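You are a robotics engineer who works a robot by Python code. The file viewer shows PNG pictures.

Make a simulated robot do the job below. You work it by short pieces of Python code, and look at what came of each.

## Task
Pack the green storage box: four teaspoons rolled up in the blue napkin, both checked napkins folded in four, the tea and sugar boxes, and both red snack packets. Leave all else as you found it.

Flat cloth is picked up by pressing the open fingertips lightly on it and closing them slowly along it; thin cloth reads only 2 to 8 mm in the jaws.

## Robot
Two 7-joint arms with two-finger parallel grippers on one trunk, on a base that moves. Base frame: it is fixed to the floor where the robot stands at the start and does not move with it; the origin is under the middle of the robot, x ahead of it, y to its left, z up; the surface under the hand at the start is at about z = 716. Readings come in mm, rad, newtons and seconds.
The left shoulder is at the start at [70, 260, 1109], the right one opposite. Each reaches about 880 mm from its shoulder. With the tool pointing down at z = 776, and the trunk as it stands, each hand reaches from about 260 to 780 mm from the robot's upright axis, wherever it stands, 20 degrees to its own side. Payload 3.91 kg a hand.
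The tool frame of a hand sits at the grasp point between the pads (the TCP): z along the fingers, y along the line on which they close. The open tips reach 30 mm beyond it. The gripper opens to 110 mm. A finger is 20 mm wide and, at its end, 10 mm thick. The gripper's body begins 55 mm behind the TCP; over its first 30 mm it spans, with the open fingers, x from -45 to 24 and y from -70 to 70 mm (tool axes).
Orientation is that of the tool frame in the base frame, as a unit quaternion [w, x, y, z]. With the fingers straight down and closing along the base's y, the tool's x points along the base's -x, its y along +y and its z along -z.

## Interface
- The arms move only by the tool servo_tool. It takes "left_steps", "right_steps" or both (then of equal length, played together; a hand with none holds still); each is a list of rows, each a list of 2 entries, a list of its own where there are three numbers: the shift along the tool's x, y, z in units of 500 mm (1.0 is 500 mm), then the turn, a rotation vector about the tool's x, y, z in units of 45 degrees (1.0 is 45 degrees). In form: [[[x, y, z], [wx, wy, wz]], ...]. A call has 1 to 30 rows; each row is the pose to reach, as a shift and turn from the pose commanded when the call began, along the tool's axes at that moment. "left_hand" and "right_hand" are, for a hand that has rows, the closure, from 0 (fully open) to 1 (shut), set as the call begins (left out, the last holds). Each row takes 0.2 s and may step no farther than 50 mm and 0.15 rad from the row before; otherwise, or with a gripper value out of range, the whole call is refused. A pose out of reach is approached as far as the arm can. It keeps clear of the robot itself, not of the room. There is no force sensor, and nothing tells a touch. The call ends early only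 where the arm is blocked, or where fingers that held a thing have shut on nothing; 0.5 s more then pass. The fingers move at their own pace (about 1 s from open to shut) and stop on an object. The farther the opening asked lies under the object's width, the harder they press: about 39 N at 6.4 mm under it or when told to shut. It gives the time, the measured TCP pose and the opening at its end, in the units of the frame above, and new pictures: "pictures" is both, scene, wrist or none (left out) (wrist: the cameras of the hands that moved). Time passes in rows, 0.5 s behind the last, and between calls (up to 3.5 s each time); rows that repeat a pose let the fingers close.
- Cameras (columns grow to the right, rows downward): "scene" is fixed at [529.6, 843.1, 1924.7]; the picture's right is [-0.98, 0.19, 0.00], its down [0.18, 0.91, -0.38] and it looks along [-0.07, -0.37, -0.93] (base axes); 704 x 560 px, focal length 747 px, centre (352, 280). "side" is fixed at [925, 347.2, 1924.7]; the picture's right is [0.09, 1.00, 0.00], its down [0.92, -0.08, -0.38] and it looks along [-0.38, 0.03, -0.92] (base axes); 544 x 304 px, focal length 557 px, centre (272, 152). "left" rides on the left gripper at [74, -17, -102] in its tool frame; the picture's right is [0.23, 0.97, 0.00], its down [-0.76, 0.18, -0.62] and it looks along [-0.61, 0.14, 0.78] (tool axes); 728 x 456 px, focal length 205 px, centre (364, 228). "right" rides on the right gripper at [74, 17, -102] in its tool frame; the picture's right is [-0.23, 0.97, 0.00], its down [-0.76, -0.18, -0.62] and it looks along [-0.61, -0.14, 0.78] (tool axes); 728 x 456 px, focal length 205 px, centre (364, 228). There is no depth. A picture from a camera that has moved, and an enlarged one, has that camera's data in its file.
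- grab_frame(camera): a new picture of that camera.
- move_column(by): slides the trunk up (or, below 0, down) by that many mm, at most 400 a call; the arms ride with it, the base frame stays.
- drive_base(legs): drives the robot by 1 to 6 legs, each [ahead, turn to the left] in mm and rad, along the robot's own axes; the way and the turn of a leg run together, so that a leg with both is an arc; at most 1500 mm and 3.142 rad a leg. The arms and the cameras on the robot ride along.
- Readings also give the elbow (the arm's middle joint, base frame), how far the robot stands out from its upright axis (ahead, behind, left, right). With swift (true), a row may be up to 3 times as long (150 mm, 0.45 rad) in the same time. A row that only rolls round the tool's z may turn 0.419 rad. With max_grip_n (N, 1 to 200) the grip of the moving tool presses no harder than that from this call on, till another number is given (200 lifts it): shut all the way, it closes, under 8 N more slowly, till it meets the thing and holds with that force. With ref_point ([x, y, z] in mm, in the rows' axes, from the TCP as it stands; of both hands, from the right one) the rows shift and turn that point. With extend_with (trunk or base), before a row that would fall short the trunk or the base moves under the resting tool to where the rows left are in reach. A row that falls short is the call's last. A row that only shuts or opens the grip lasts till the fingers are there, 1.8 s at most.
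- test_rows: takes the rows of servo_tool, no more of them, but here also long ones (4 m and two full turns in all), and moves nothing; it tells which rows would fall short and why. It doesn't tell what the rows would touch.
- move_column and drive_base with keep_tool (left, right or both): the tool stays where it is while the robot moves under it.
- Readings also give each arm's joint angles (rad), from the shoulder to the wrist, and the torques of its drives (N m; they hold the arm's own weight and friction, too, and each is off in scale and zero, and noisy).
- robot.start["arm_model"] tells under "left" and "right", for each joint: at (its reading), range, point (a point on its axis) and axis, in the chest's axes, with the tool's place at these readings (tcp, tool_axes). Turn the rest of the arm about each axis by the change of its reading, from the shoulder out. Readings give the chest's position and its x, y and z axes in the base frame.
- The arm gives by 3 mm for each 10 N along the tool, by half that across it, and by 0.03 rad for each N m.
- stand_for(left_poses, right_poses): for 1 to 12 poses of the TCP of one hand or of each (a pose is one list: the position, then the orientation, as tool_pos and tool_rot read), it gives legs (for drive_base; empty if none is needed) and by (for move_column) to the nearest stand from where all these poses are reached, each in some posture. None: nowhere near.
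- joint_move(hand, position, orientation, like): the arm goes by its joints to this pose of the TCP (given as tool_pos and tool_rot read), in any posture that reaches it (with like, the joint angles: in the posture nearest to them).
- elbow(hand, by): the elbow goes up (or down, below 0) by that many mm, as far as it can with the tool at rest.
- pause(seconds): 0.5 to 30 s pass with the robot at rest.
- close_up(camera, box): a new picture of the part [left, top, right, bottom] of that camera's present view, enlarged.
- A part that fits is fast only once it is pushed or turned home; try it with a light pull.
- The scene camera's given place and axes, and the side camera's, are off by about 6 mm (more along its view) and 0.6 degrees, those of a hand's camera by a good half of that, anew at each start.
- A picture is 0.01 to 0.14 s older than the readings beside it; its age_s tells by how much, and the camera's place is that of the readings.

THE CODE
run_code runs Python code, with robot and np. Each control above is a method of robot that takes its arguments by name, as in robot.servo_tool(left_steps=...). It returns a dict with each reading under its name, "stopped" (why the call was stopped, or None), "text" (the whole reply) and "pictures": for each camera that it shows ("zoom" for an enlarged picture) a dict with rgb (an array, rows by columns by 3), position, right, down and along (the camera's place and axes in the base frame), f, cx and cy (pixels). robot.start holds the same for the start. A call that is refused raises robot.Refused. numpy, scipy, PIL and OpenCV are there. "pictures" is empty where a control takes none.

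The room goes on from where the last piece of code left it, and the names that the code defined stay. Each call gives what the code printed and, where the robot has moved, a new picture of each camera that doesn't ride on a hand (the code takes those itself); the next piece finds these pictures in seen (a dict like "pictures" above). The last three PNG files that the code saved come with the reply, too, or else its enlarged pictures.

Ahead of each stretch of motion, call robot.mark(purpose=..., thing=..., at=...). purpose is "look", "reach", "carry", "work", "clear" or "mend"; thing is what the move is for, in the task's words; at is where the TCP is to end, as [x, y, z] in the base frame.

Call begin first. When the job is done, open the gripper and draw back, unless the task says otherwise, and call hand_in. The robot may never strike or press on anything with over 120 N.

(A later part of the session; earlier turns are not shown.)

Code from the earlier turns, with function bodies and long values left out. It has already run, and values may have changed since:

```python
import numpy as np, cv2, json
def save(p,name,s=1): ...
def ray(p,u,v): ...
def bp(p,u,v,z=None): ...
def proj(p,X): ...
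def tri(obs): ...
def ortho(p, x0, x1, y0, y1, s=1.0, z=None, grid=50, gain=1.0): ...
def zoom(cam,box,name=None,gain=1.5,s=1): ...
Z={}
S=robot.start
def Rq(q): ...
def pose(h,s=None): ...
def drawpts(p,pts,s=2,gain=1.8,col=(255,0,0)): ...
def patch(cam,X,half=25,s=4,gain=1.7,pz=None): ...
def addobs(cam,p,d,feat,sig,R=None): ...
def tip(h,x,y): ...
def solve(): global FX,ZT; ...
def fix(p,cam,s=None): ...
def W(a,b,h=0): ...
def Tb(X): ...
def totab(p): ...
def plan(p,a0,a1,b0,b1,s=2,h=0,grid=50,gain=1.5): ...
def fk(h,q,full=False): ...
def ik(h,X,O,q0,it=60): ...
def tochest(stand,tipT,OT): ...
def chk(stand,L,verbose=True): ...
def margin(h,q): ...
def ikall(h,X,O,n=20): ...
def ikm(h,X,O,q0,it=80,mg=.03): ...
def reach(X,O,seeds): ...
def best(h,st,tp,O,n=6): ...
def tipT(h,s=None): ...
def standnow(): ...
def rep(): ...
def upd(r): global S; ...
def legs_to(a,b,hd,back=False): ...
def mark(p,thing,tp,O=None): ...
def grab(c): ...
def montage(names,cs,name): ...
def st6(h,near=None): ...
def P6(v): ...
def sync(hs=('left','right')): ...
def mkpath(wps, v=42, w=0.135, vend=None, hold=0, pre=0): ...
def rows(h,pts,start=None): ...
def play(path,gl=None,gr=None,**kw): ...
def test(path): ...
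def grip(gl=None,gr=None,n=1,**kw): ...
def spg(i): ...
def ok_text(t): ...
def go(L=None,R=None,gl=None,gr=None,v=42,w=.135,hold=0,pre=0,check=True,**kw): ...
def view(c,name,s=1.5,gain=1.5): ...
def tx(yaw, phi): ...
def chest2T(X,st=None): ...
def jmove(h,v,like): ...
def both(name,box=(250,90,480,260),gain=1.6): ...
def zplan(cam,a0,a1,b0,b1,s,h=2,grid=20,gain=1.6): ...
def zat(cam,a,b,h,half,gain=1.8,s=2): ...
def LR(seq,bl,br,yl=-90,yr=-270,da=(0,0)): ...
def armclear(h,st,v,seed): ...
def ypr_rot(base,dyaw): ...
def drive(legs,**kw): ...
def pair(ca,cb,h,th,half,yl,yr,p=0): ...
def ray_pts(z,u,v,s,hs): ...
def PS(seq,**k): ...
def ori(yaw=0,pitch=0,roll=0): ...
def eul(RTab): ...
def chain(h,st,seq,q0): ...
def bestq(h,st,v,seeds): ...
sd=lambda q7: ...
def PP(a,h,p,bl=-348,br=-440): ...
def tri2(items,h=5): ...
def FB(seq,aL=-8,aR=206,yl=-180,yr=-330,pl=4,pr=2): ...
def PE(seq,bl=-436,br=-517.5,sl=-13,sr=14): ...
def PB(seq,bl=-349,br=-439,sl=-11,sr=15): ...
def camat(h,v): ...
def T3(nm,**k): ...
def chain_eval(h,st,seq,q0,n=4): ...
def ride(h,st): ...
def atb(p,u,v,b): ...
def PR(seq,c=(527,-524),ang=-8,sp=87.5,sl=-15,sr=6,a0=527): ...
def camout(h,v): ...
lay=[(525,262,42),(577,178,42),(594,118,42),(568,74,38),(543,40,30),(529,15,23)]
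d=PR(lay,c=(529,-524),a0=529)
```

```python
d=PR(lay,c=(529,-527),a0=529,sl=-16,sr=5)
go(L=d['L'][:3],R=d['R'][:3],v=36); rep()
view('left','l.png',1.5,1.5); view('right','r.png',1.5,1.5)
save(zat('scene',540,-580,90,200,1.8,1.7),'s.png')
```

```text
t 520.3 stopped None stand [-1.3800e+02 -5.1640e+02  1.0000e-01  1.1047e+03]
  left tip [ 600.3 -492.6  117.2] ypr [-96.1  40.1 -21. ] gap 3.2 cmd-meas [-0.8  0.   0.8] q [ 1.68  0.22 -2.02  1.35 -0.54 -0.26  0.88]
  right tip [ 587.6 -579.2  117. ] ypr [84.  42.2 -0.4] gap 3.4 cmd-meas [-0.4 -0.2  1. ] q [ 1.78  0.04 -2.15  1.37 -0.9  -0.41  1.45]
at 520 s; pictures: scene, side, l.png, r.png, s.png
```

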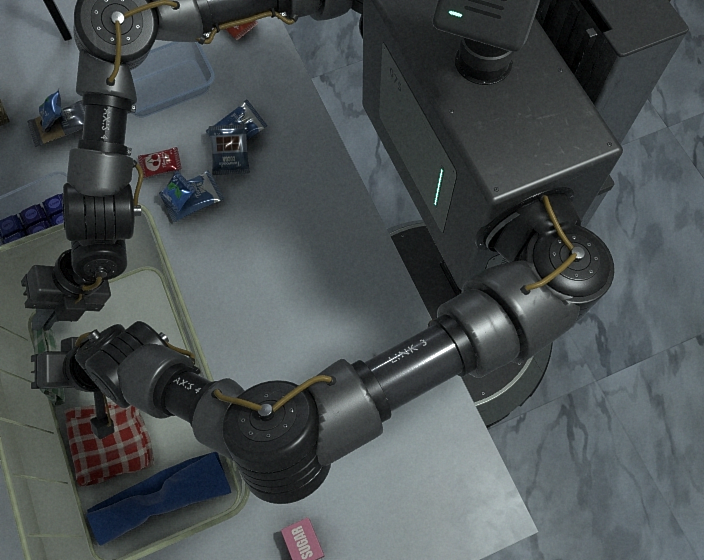

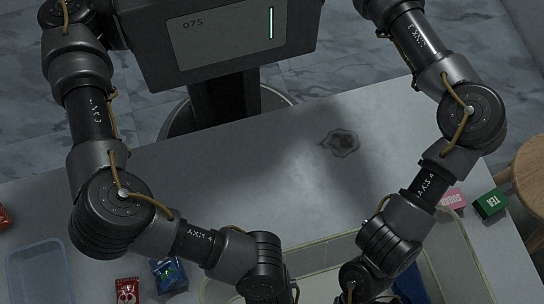

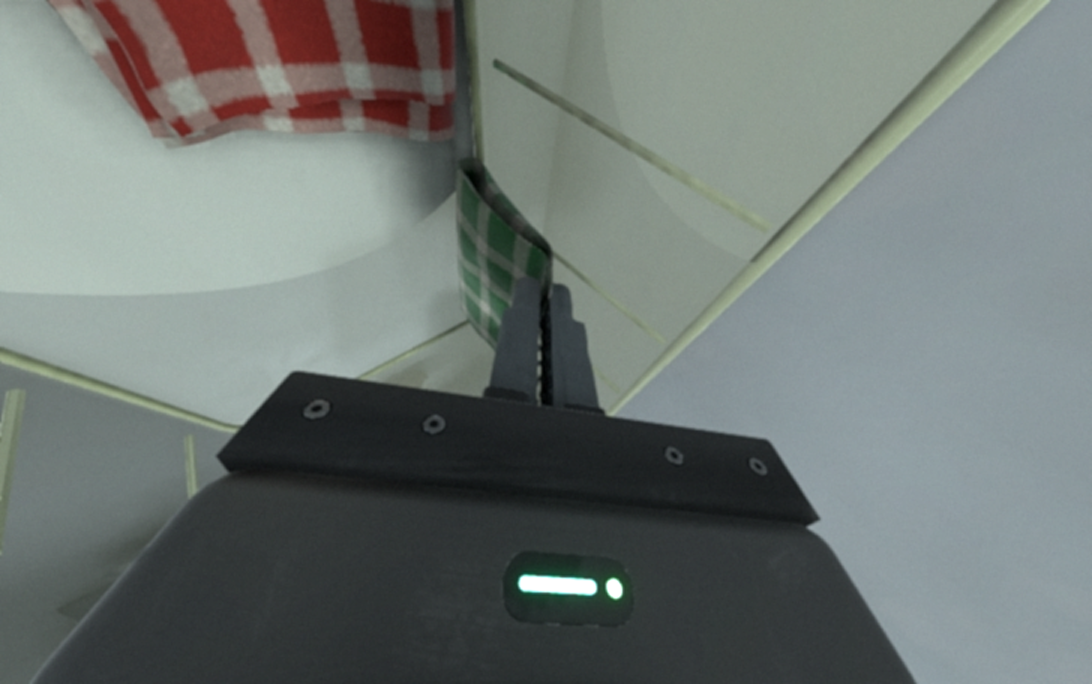

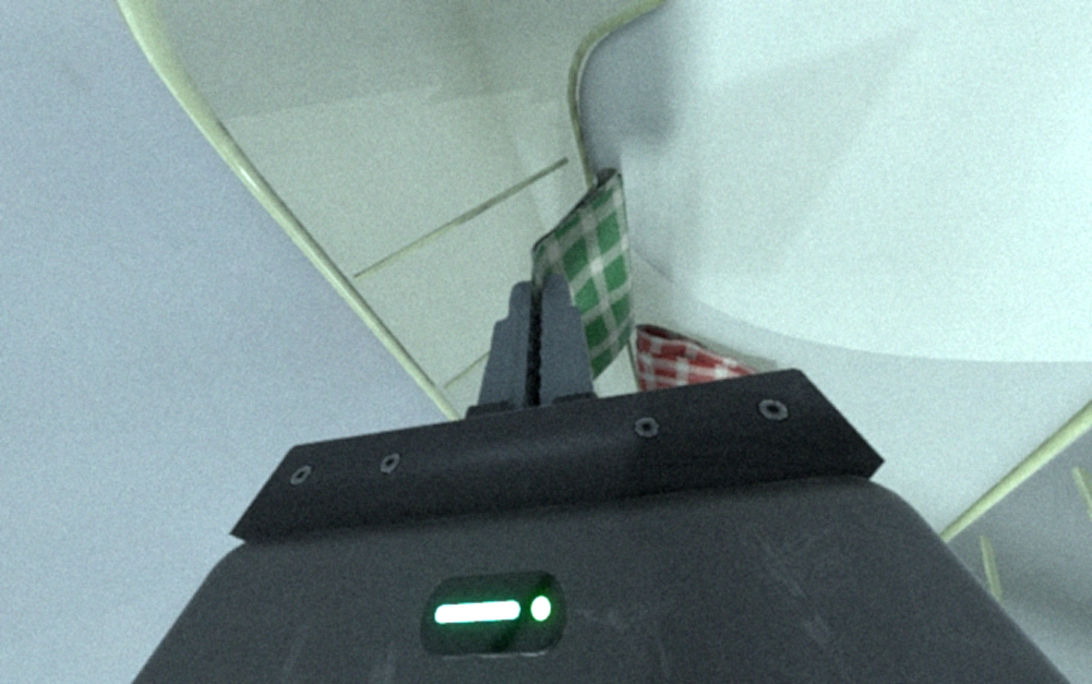

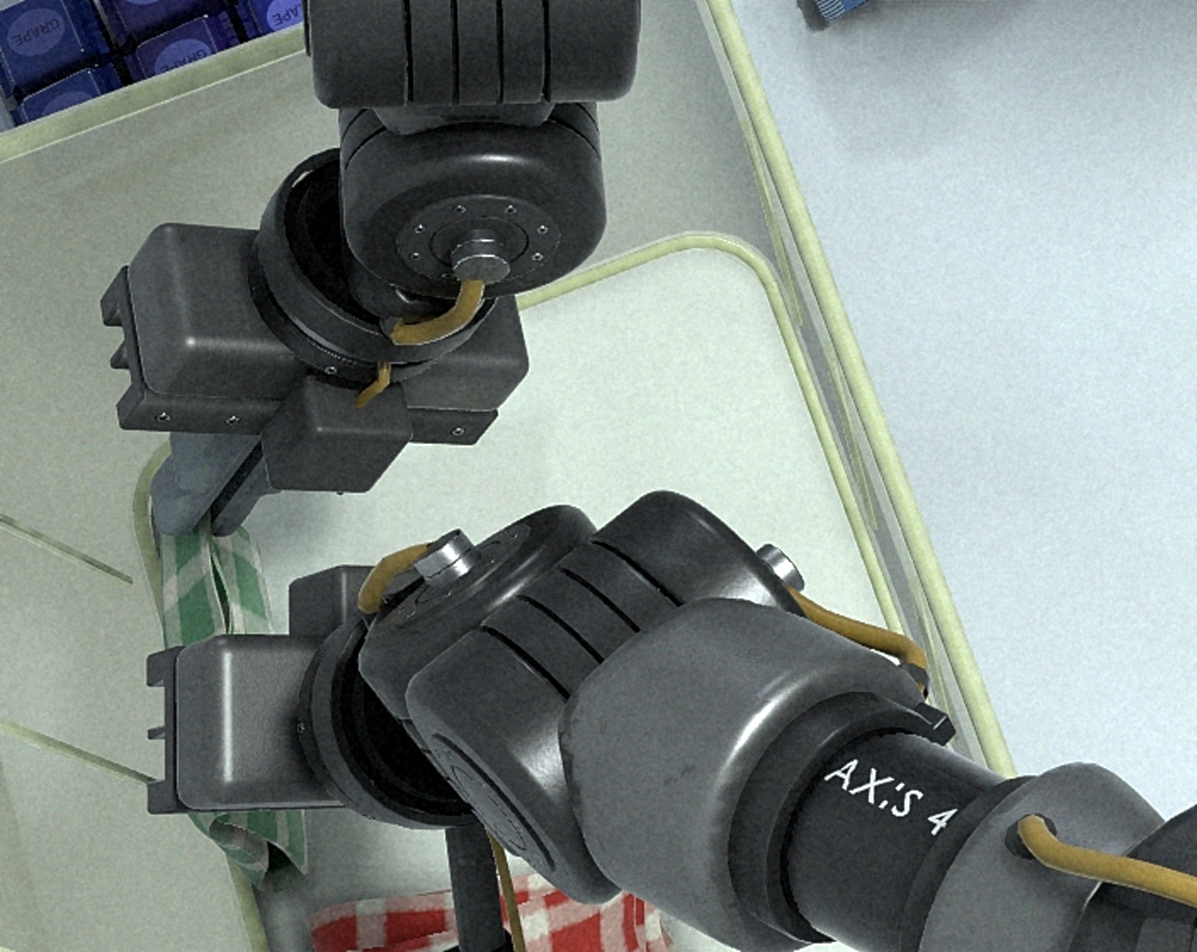

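```python
print([camout('right',v).tolist() for v in d['R']])
go(L=d['L'][3:],R=d['R'][3:],v=[28,26,16]); rep()
view('left','l.png',1.5,1.5); view('right','r.png',1.5,1.5)
save(zplan('scene',350,690,-720,-300,2.4,h=6),'p.png')
```

```text
[[402.0, -667.0, 349.0], [454.0, -675.0, 265.0], [470.0, -677.0, 205.0], [451.0, -674.0, 167.0], [440.0, -673.0, 146.0], [439.0, -673.0, 130.0]]
t 522.5 stopped None stand [-1.3830e+02 -5.1640e+02  1.0000e-01  1.1056e+03]
  left tip [ 535.4 -483.7   16.1] ypr [-97.5  20.8 -19. ] gap 3.2 cmd-meas [-0.3  0.  -1.1] q [ 1.57  0.18 -2.04  1.27 -0.66 -0.04  0.95]
  right tip [ 523.8 -570.8   15.4] ypr [82.4 23.8  2. ] gap 3.4 cmd-meas [-0.8  0.6 -0.3] q [ 1.64  0.04 -2.13  1.3  -0.9  -0.18  1.42]
at 522 s; pictures: scene, side, l.png, r.png, p.png
```

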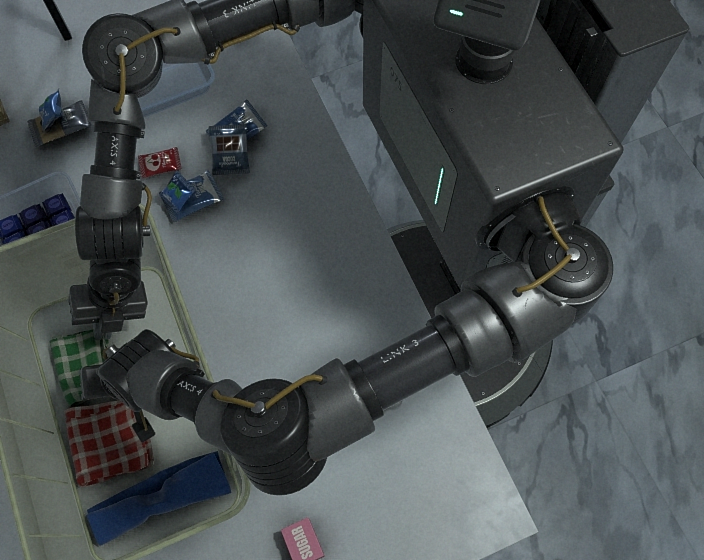

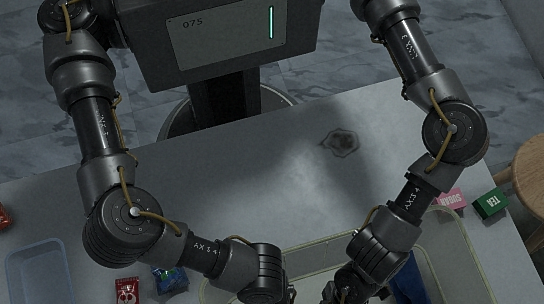

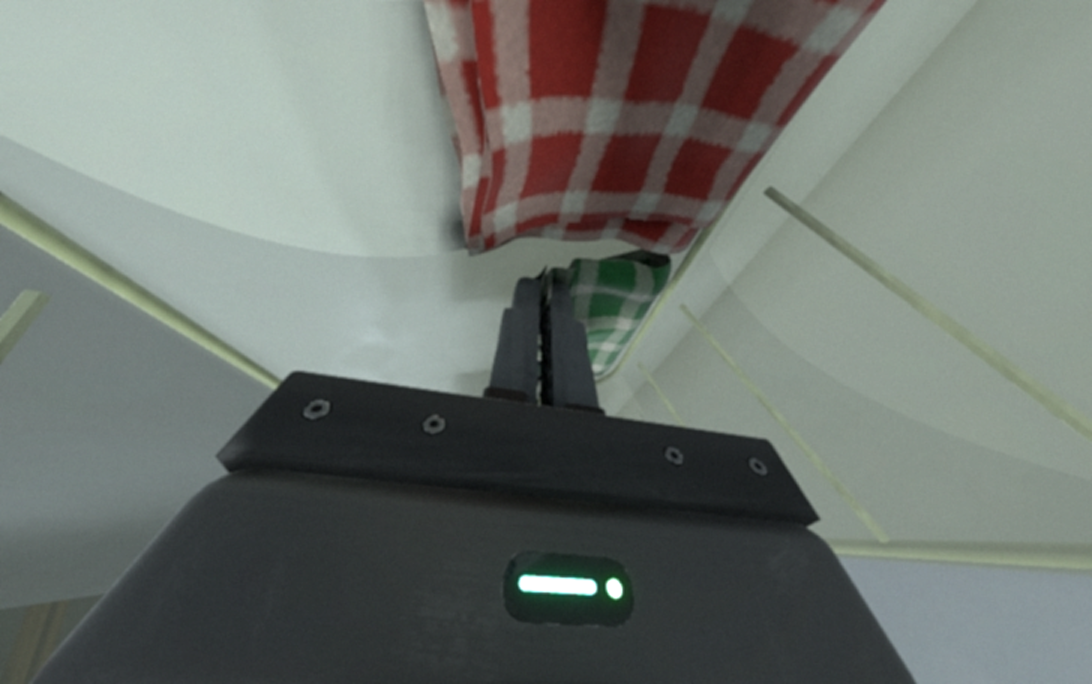

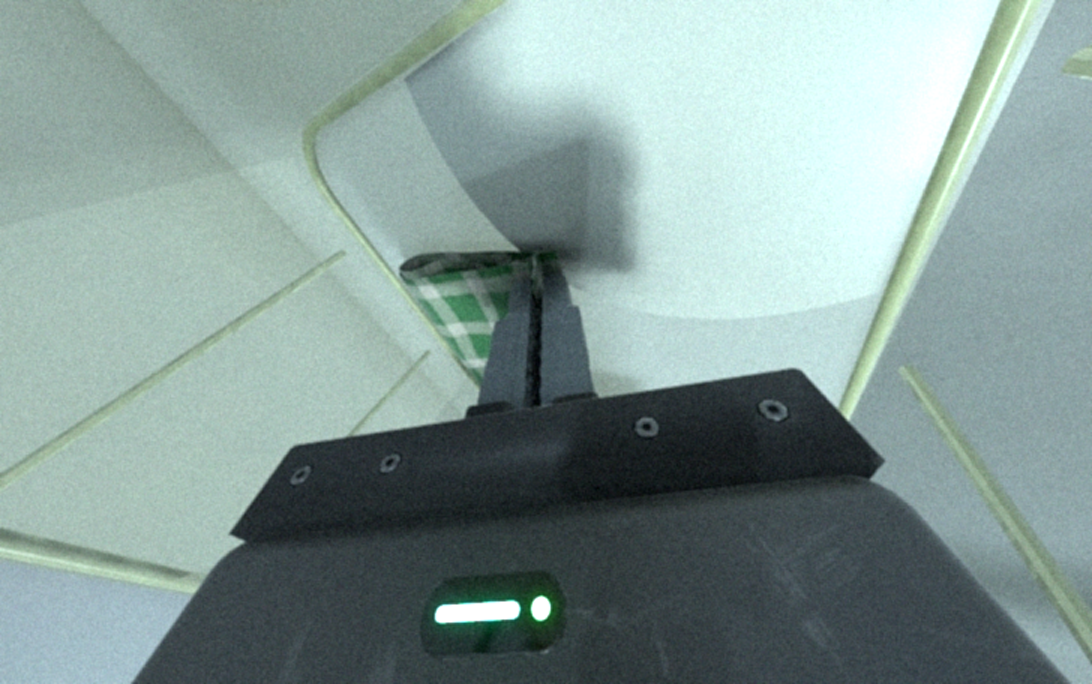

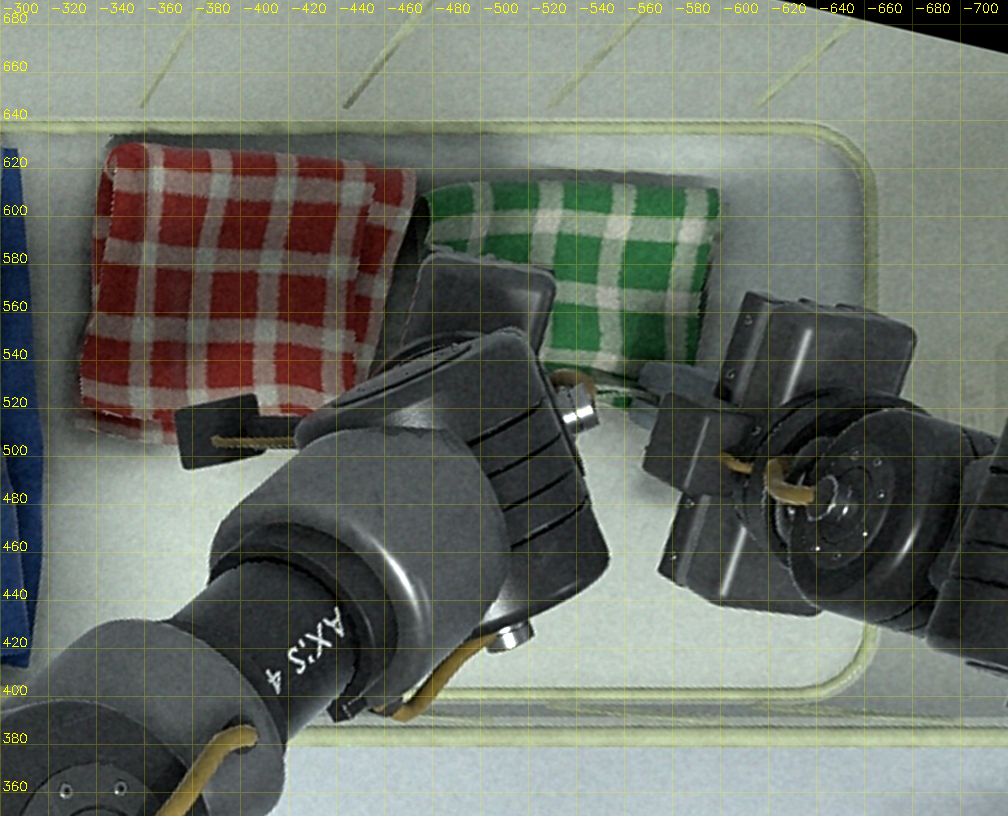

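```python
a=zat('left',580,-480,12,70,1.8,1.6); zl=Z['left']; save(a,'l.png')
a=zat('right',570,-590,12,70,1.4,1.6); zr=Z['right']; save(a,'r.png')
a=zat('scene',580,-540,12,80,1.8,1.7); zs=Z['scene']; save(a,'s.png')
```

```text
at 522 s; pictures: l.png, r.png, s.png
```

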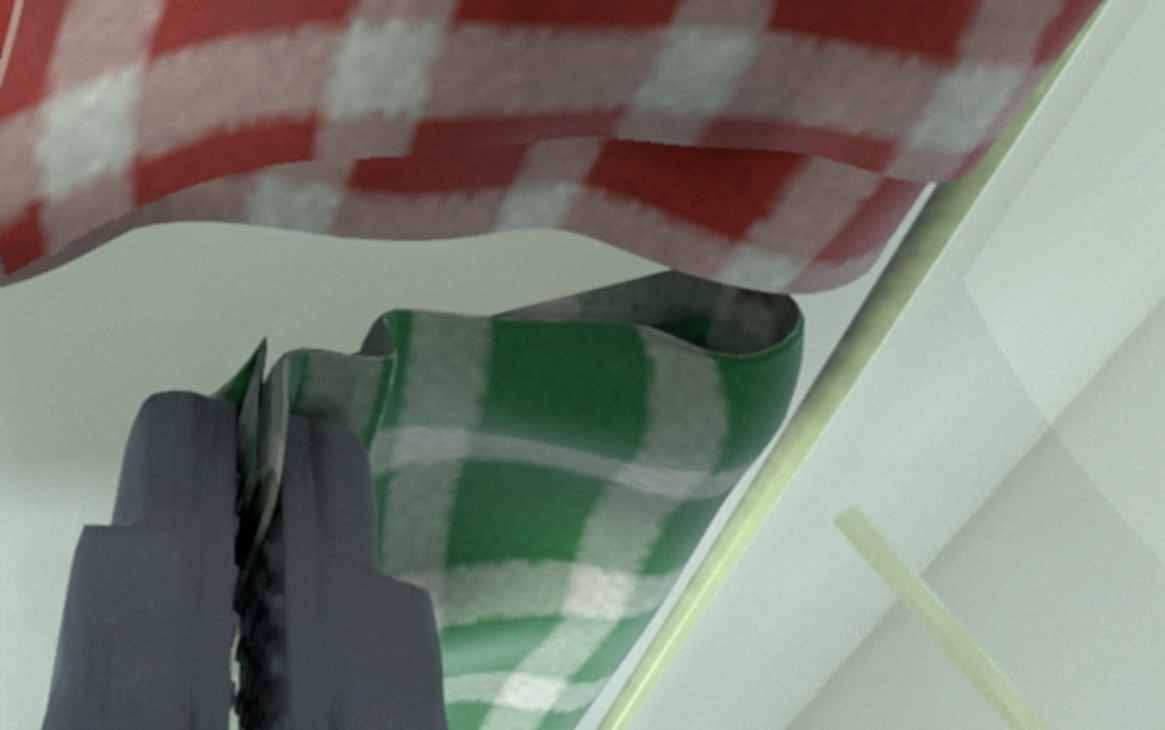

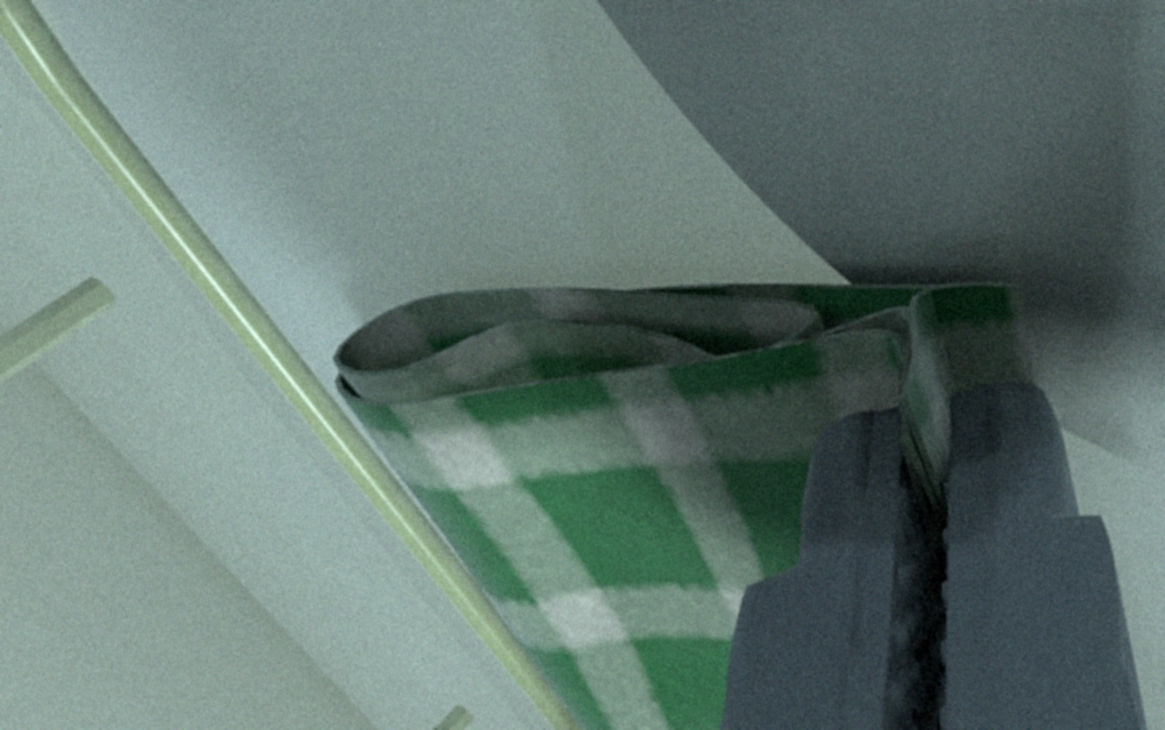

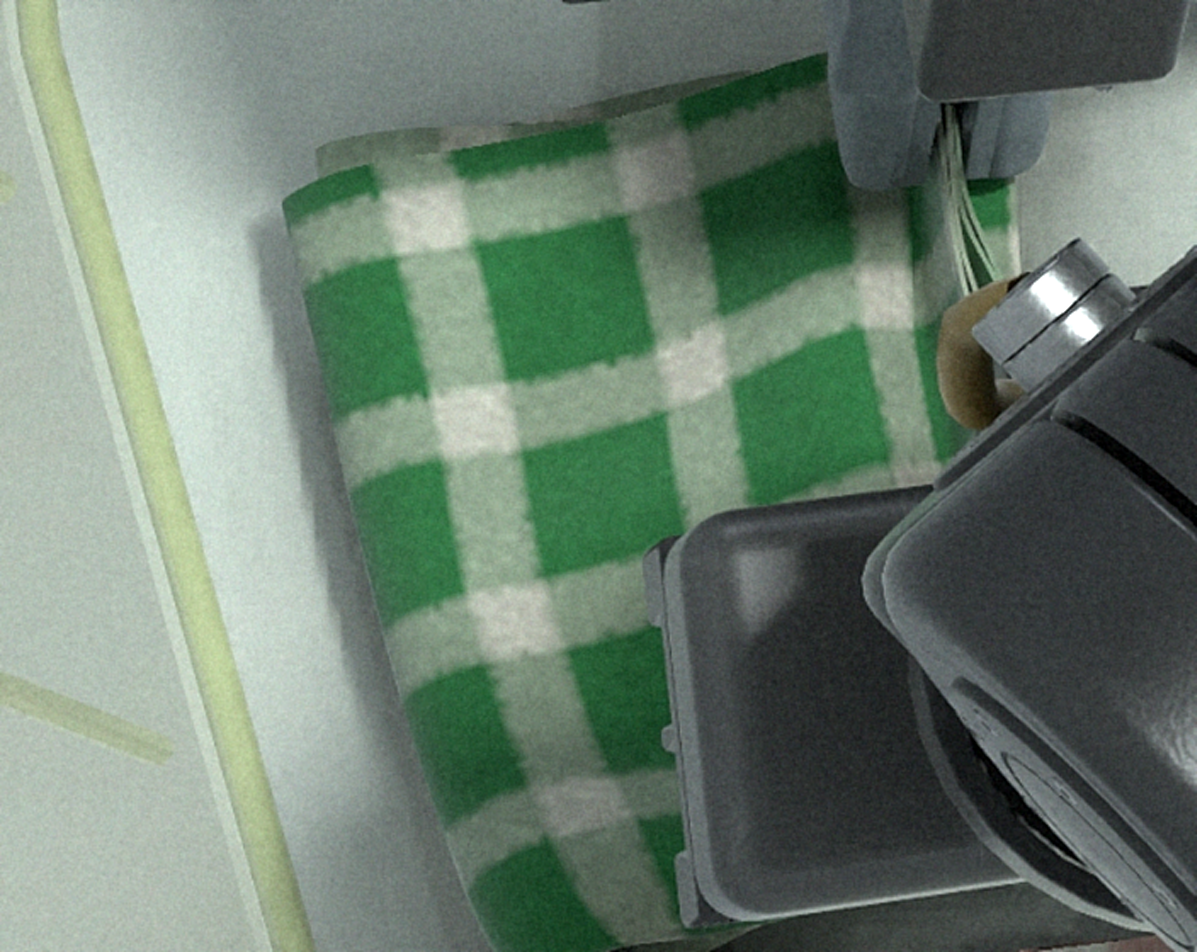

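```python
st=standnow()
d=PR([(516,22,19),(503,17,16)],c=(529,-527),a0=529,sl=-16,sr=5)
print([camout('right',v).tolist() for v in d['R']],[armclear('right',st,np.array(v),S['right_joint angles'])[3] for v in d['R']])
mark('work','green checked napkin',(503,-523,17))
go(**d,v=11); rep()
a=zat('left',555,-478,12,75,1.8,1.6); zl=Z['left']; save(a,'l.png')
a=zat('right',545,-588,12,75,1.4,1.6); zr=Z['right']; save(a,'r.png')
save(zplan('scene',420,660,-660,-420,3.5,h=8),'p.png')
```

```text
[[435.0, -672.0, 142.0], [428.0, -671.0, 140.0]] [80, 76]
t 523.8 stopped None stand [-1.3820e+02 -5.1660e+02  1.0000e-01  1.1056e+03]
  left tip [ 509.6 -480.3   17.1] ypr [-97.9  13.6 -18. ] gap 3.2 cmd-meas [-0.3  0.3 -0.1] q [ 1.58  0.17 -2.02  1.28 -0.76  0.06  1.  ]
  right tip [ 497.5 -567.2   17.3] ypr [82.2 16.5  2.8] gap 3.4 cmd-meas [-0.4  0.5 -0.3] q [ 1.64  0.05 -2.09  1.31 -0.96 -0.06  1.43]
at 524 s; pictures: scene, side, l.png, r.png, p.png
```

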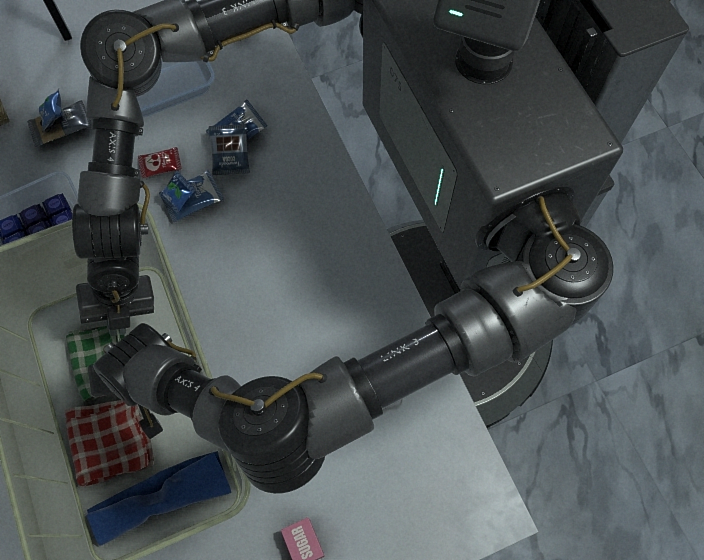

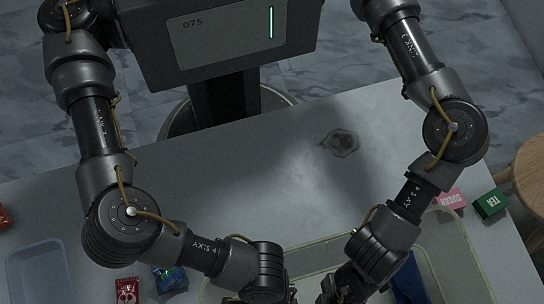

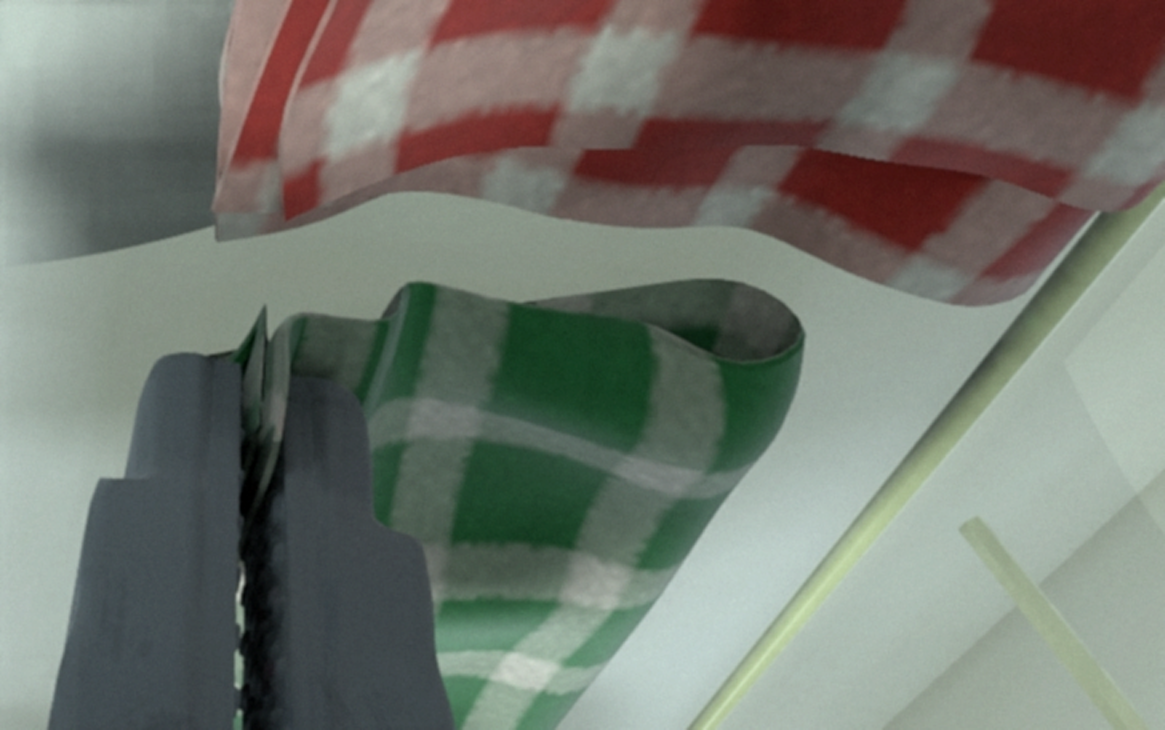

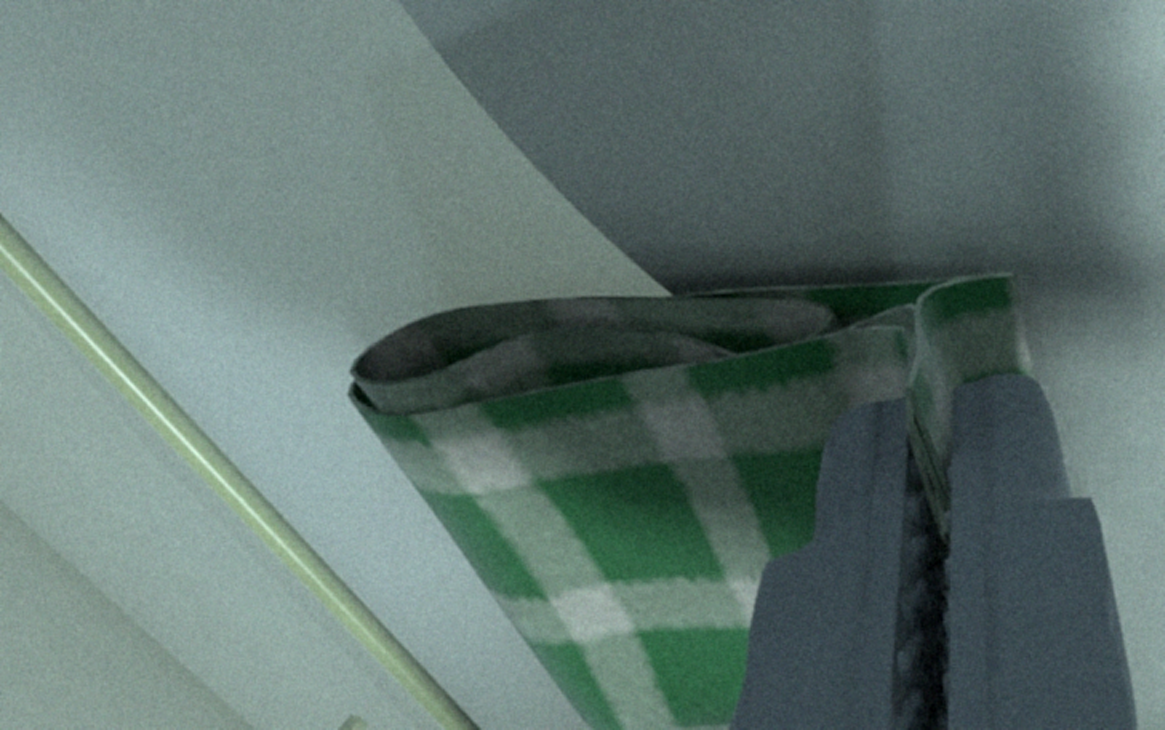

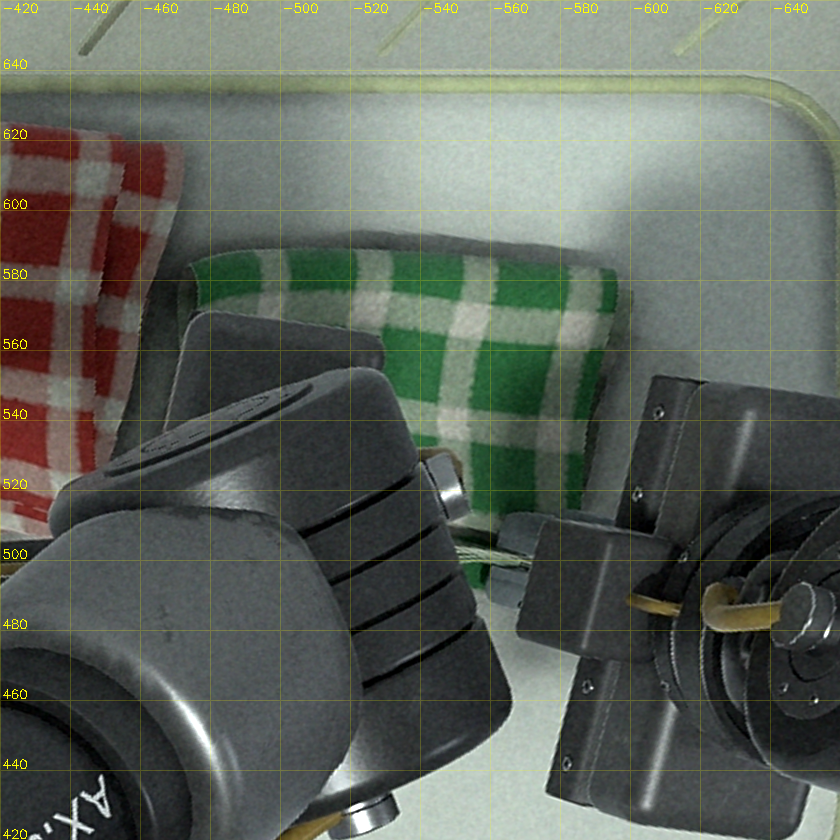

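```python
d=PR([(514,58,23),(548,106,34),(602,124,42)],c=(529,-527),a0=529,sl=-16,sr=5)
print([camout('right',v).tolist() for v in d['R']],[armclear('right',st,np.array(v),S['right_joint angles'])[3] for v in d['R']])
mark('mend','green checked napkin',(602,-537,124))
go(**d,v=26); rep()
a=zat('left',615,-480,60,90,1.8,1.6); zl=Z['left']; save(a,'l.png')
a=zat('right',605,-598,60,90,1.4,1.6); zr=Z['right']; save(a,'r.png')
a=zat('scene',610,-540,50,110,1.8,1.7); zs=Z['scene']; save(a,'s.png')
```

```text
[[425.0, -671.0, 173.0], [438.0, -672.0, 206.0], [478.0, -678.0, 211.0]] [78, 101, 131]
t 525.8 stopped None stand [-1.3800e+02 -5.1660e+02  1.0000e-01  1.1061e+03]
  left tip [ 608.1 -494.   124. ] ypr [-96.3  40.  -21.1] gap 3.2 cmd-meas [-0.6  0.2  0. ] q [ 1.68  0.21 -2.01  1.31 -0.55 -0.23  0.87]
  right tip [ 595.9 -580.8  123.8] ypr [84.1 42.2 -0.3] gap 3.4 cmd-meas [-0.7  0.3  0.2] q [ 1.78  0.05 -2.13  1.34 -0.9  -0.39  1.41]
at 526 s; pictures: scene, side, l.png, r.png, s.png
```

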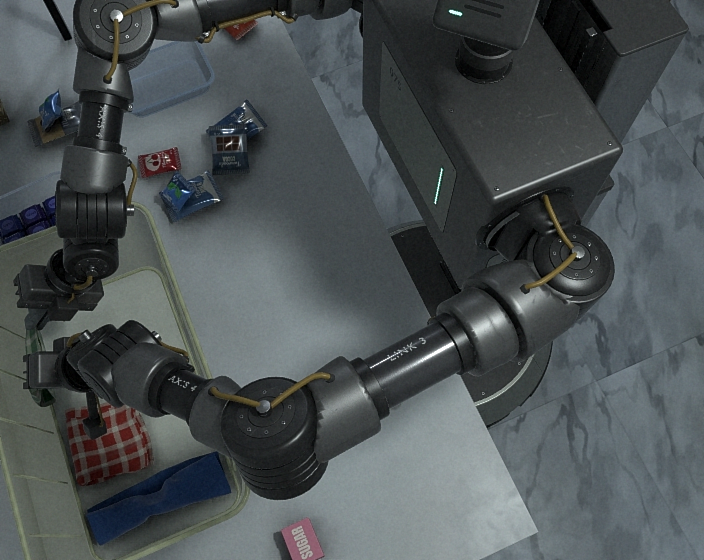

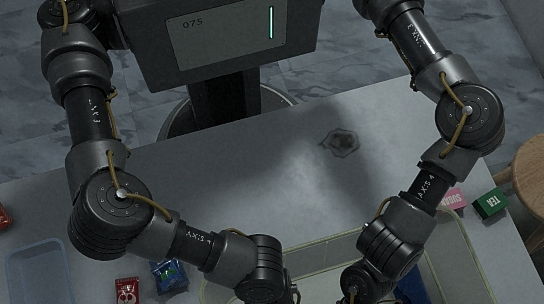

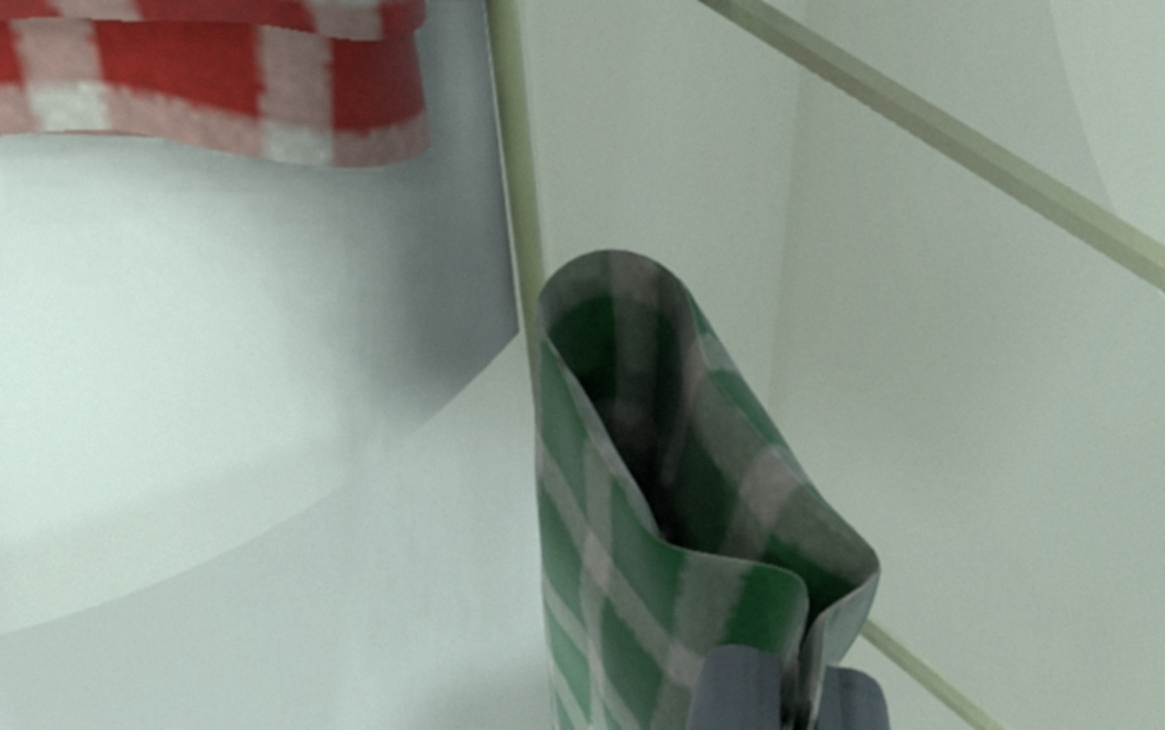

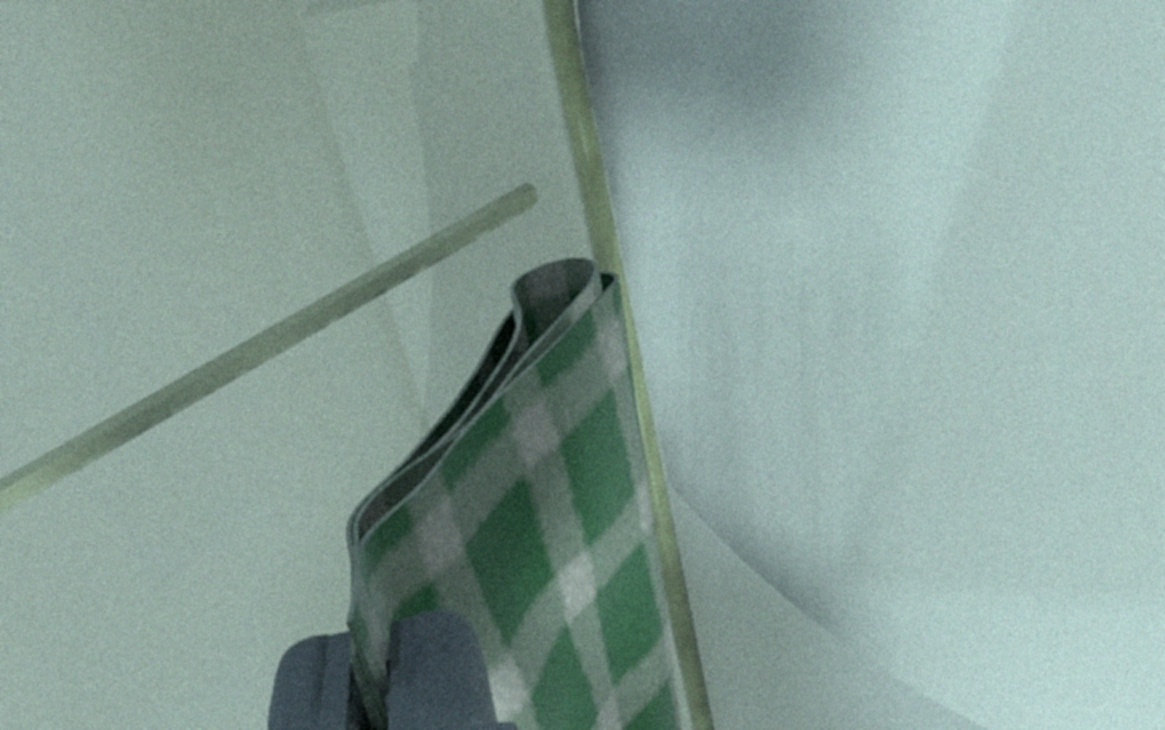

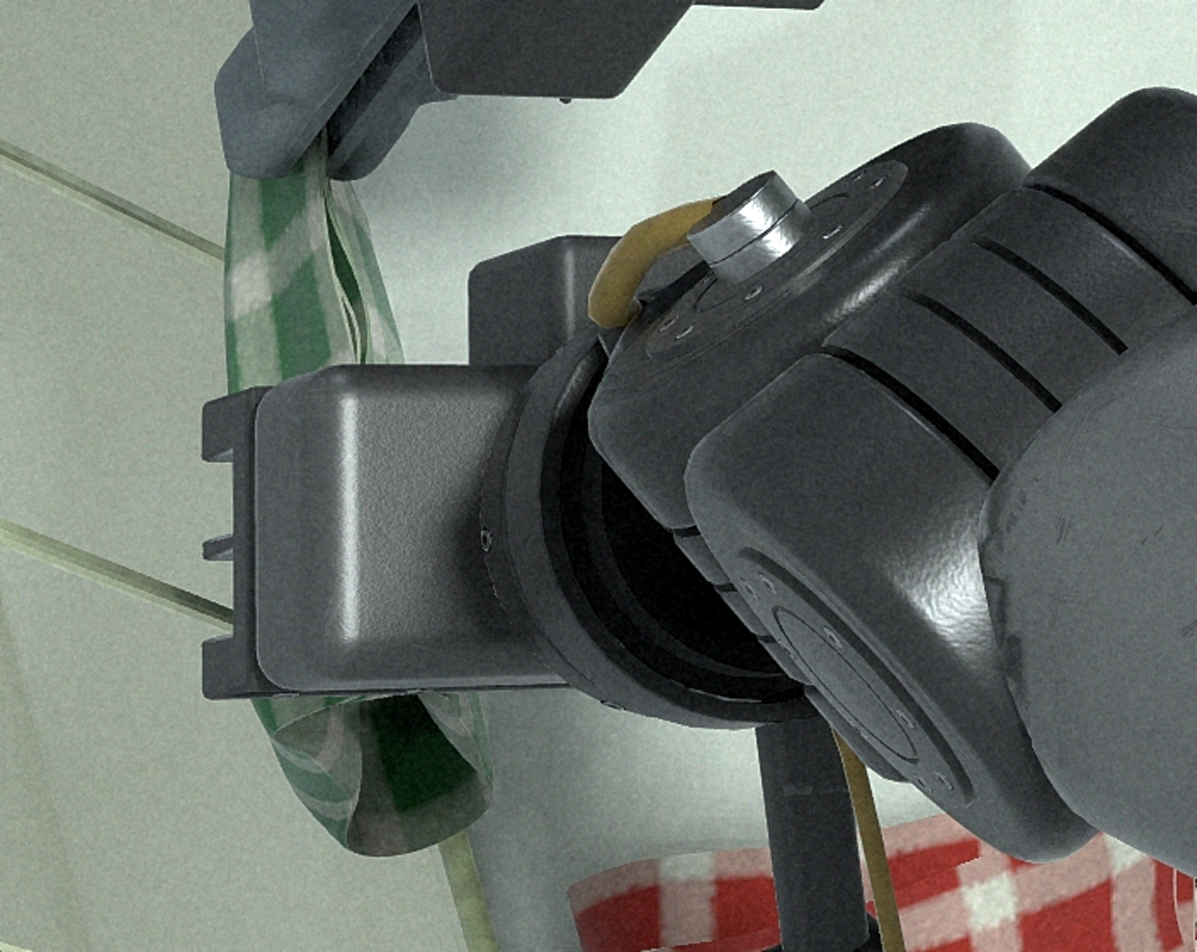

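```python
T3('fold bottom L',l=(612,250),s=(385,856)); T3('near side',l=(540,300),s=(492,785)); T3('far side',l=(695,300),s=(347,845))
print([atb(zr,560/1.6,260/1.6,b) for b in(-598,-604,-610)])
```

```text
fold bottom L [ 642.4 -485.6   25.3] [1.1 1.1]
near side [ 620.2 -485.4   35. ] [1.4 1.4]
far side [ 640.1 -479.1   53.8] [0.4 0.4]
[array([ 6.52e+02, -5.98e+02,  4.00e-01]), array([ 633.8, -604. ,   23.4]), array([ 615.5, -610. ,   46.4])]
at 526 s; pictures: none, as the robot has not moved
```

```python
d=PR([(590,106,41),(552,83,34),(526,53,26),(514,18,20)],c=(529,-527),a0=529,sl=-16,sr=5)
print([camout('right',v).tolist() for v in d['R']],[armclear('right',st,np.array(v),S['right_joint angles'])[3] for v in d['R']])
mark('carry','green checked napkin',(514,-525,18))
go(**d,v=[22,22,22,16]); rep()
a=zat('left',565,-478,12,75,1.8,1.6); zl=Z['left']; save(a,'l.png')
a=zat('right',555,-588,12,75,1.4,1.6); zr=Z['right']; save(a,'r.png')
save(zplan('scene',420,660,-660,-420,3.5,h=8),'p.png')
```

```text
[[468.0, -677.0, 194.0], [442.0, -673.0, 183.0], [431.0, -671.0, 164.0], [431.0, -671.0, 137.0]] [114, 92, 78, 73]
t 528.4 stopped None stand [-1.3810e+02 -5.1630e+02  1.0000e-01  1.1075e+03]
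  left tip [ 520.4 -481.6   17.6] ypr [-98.   17.7 -18.6] gap 3.2 cmd-meas [-0.2 -0.1  0.4] q [ 1.57  0.18 -2.02  1.3  -0.72 -0.02  0.96]
  right tip [ 508.6 -568.6   17.9] ypr [82.4 20.3  2.4] gap 3.4 cmd-meas [-0.6  0.4  0.1] q [ 1.63  0.05 -2.09  1.32 -0.95 -0.15  1.42]
at 528 s; pictures: scene, side, l.png, r.png, p.png
```

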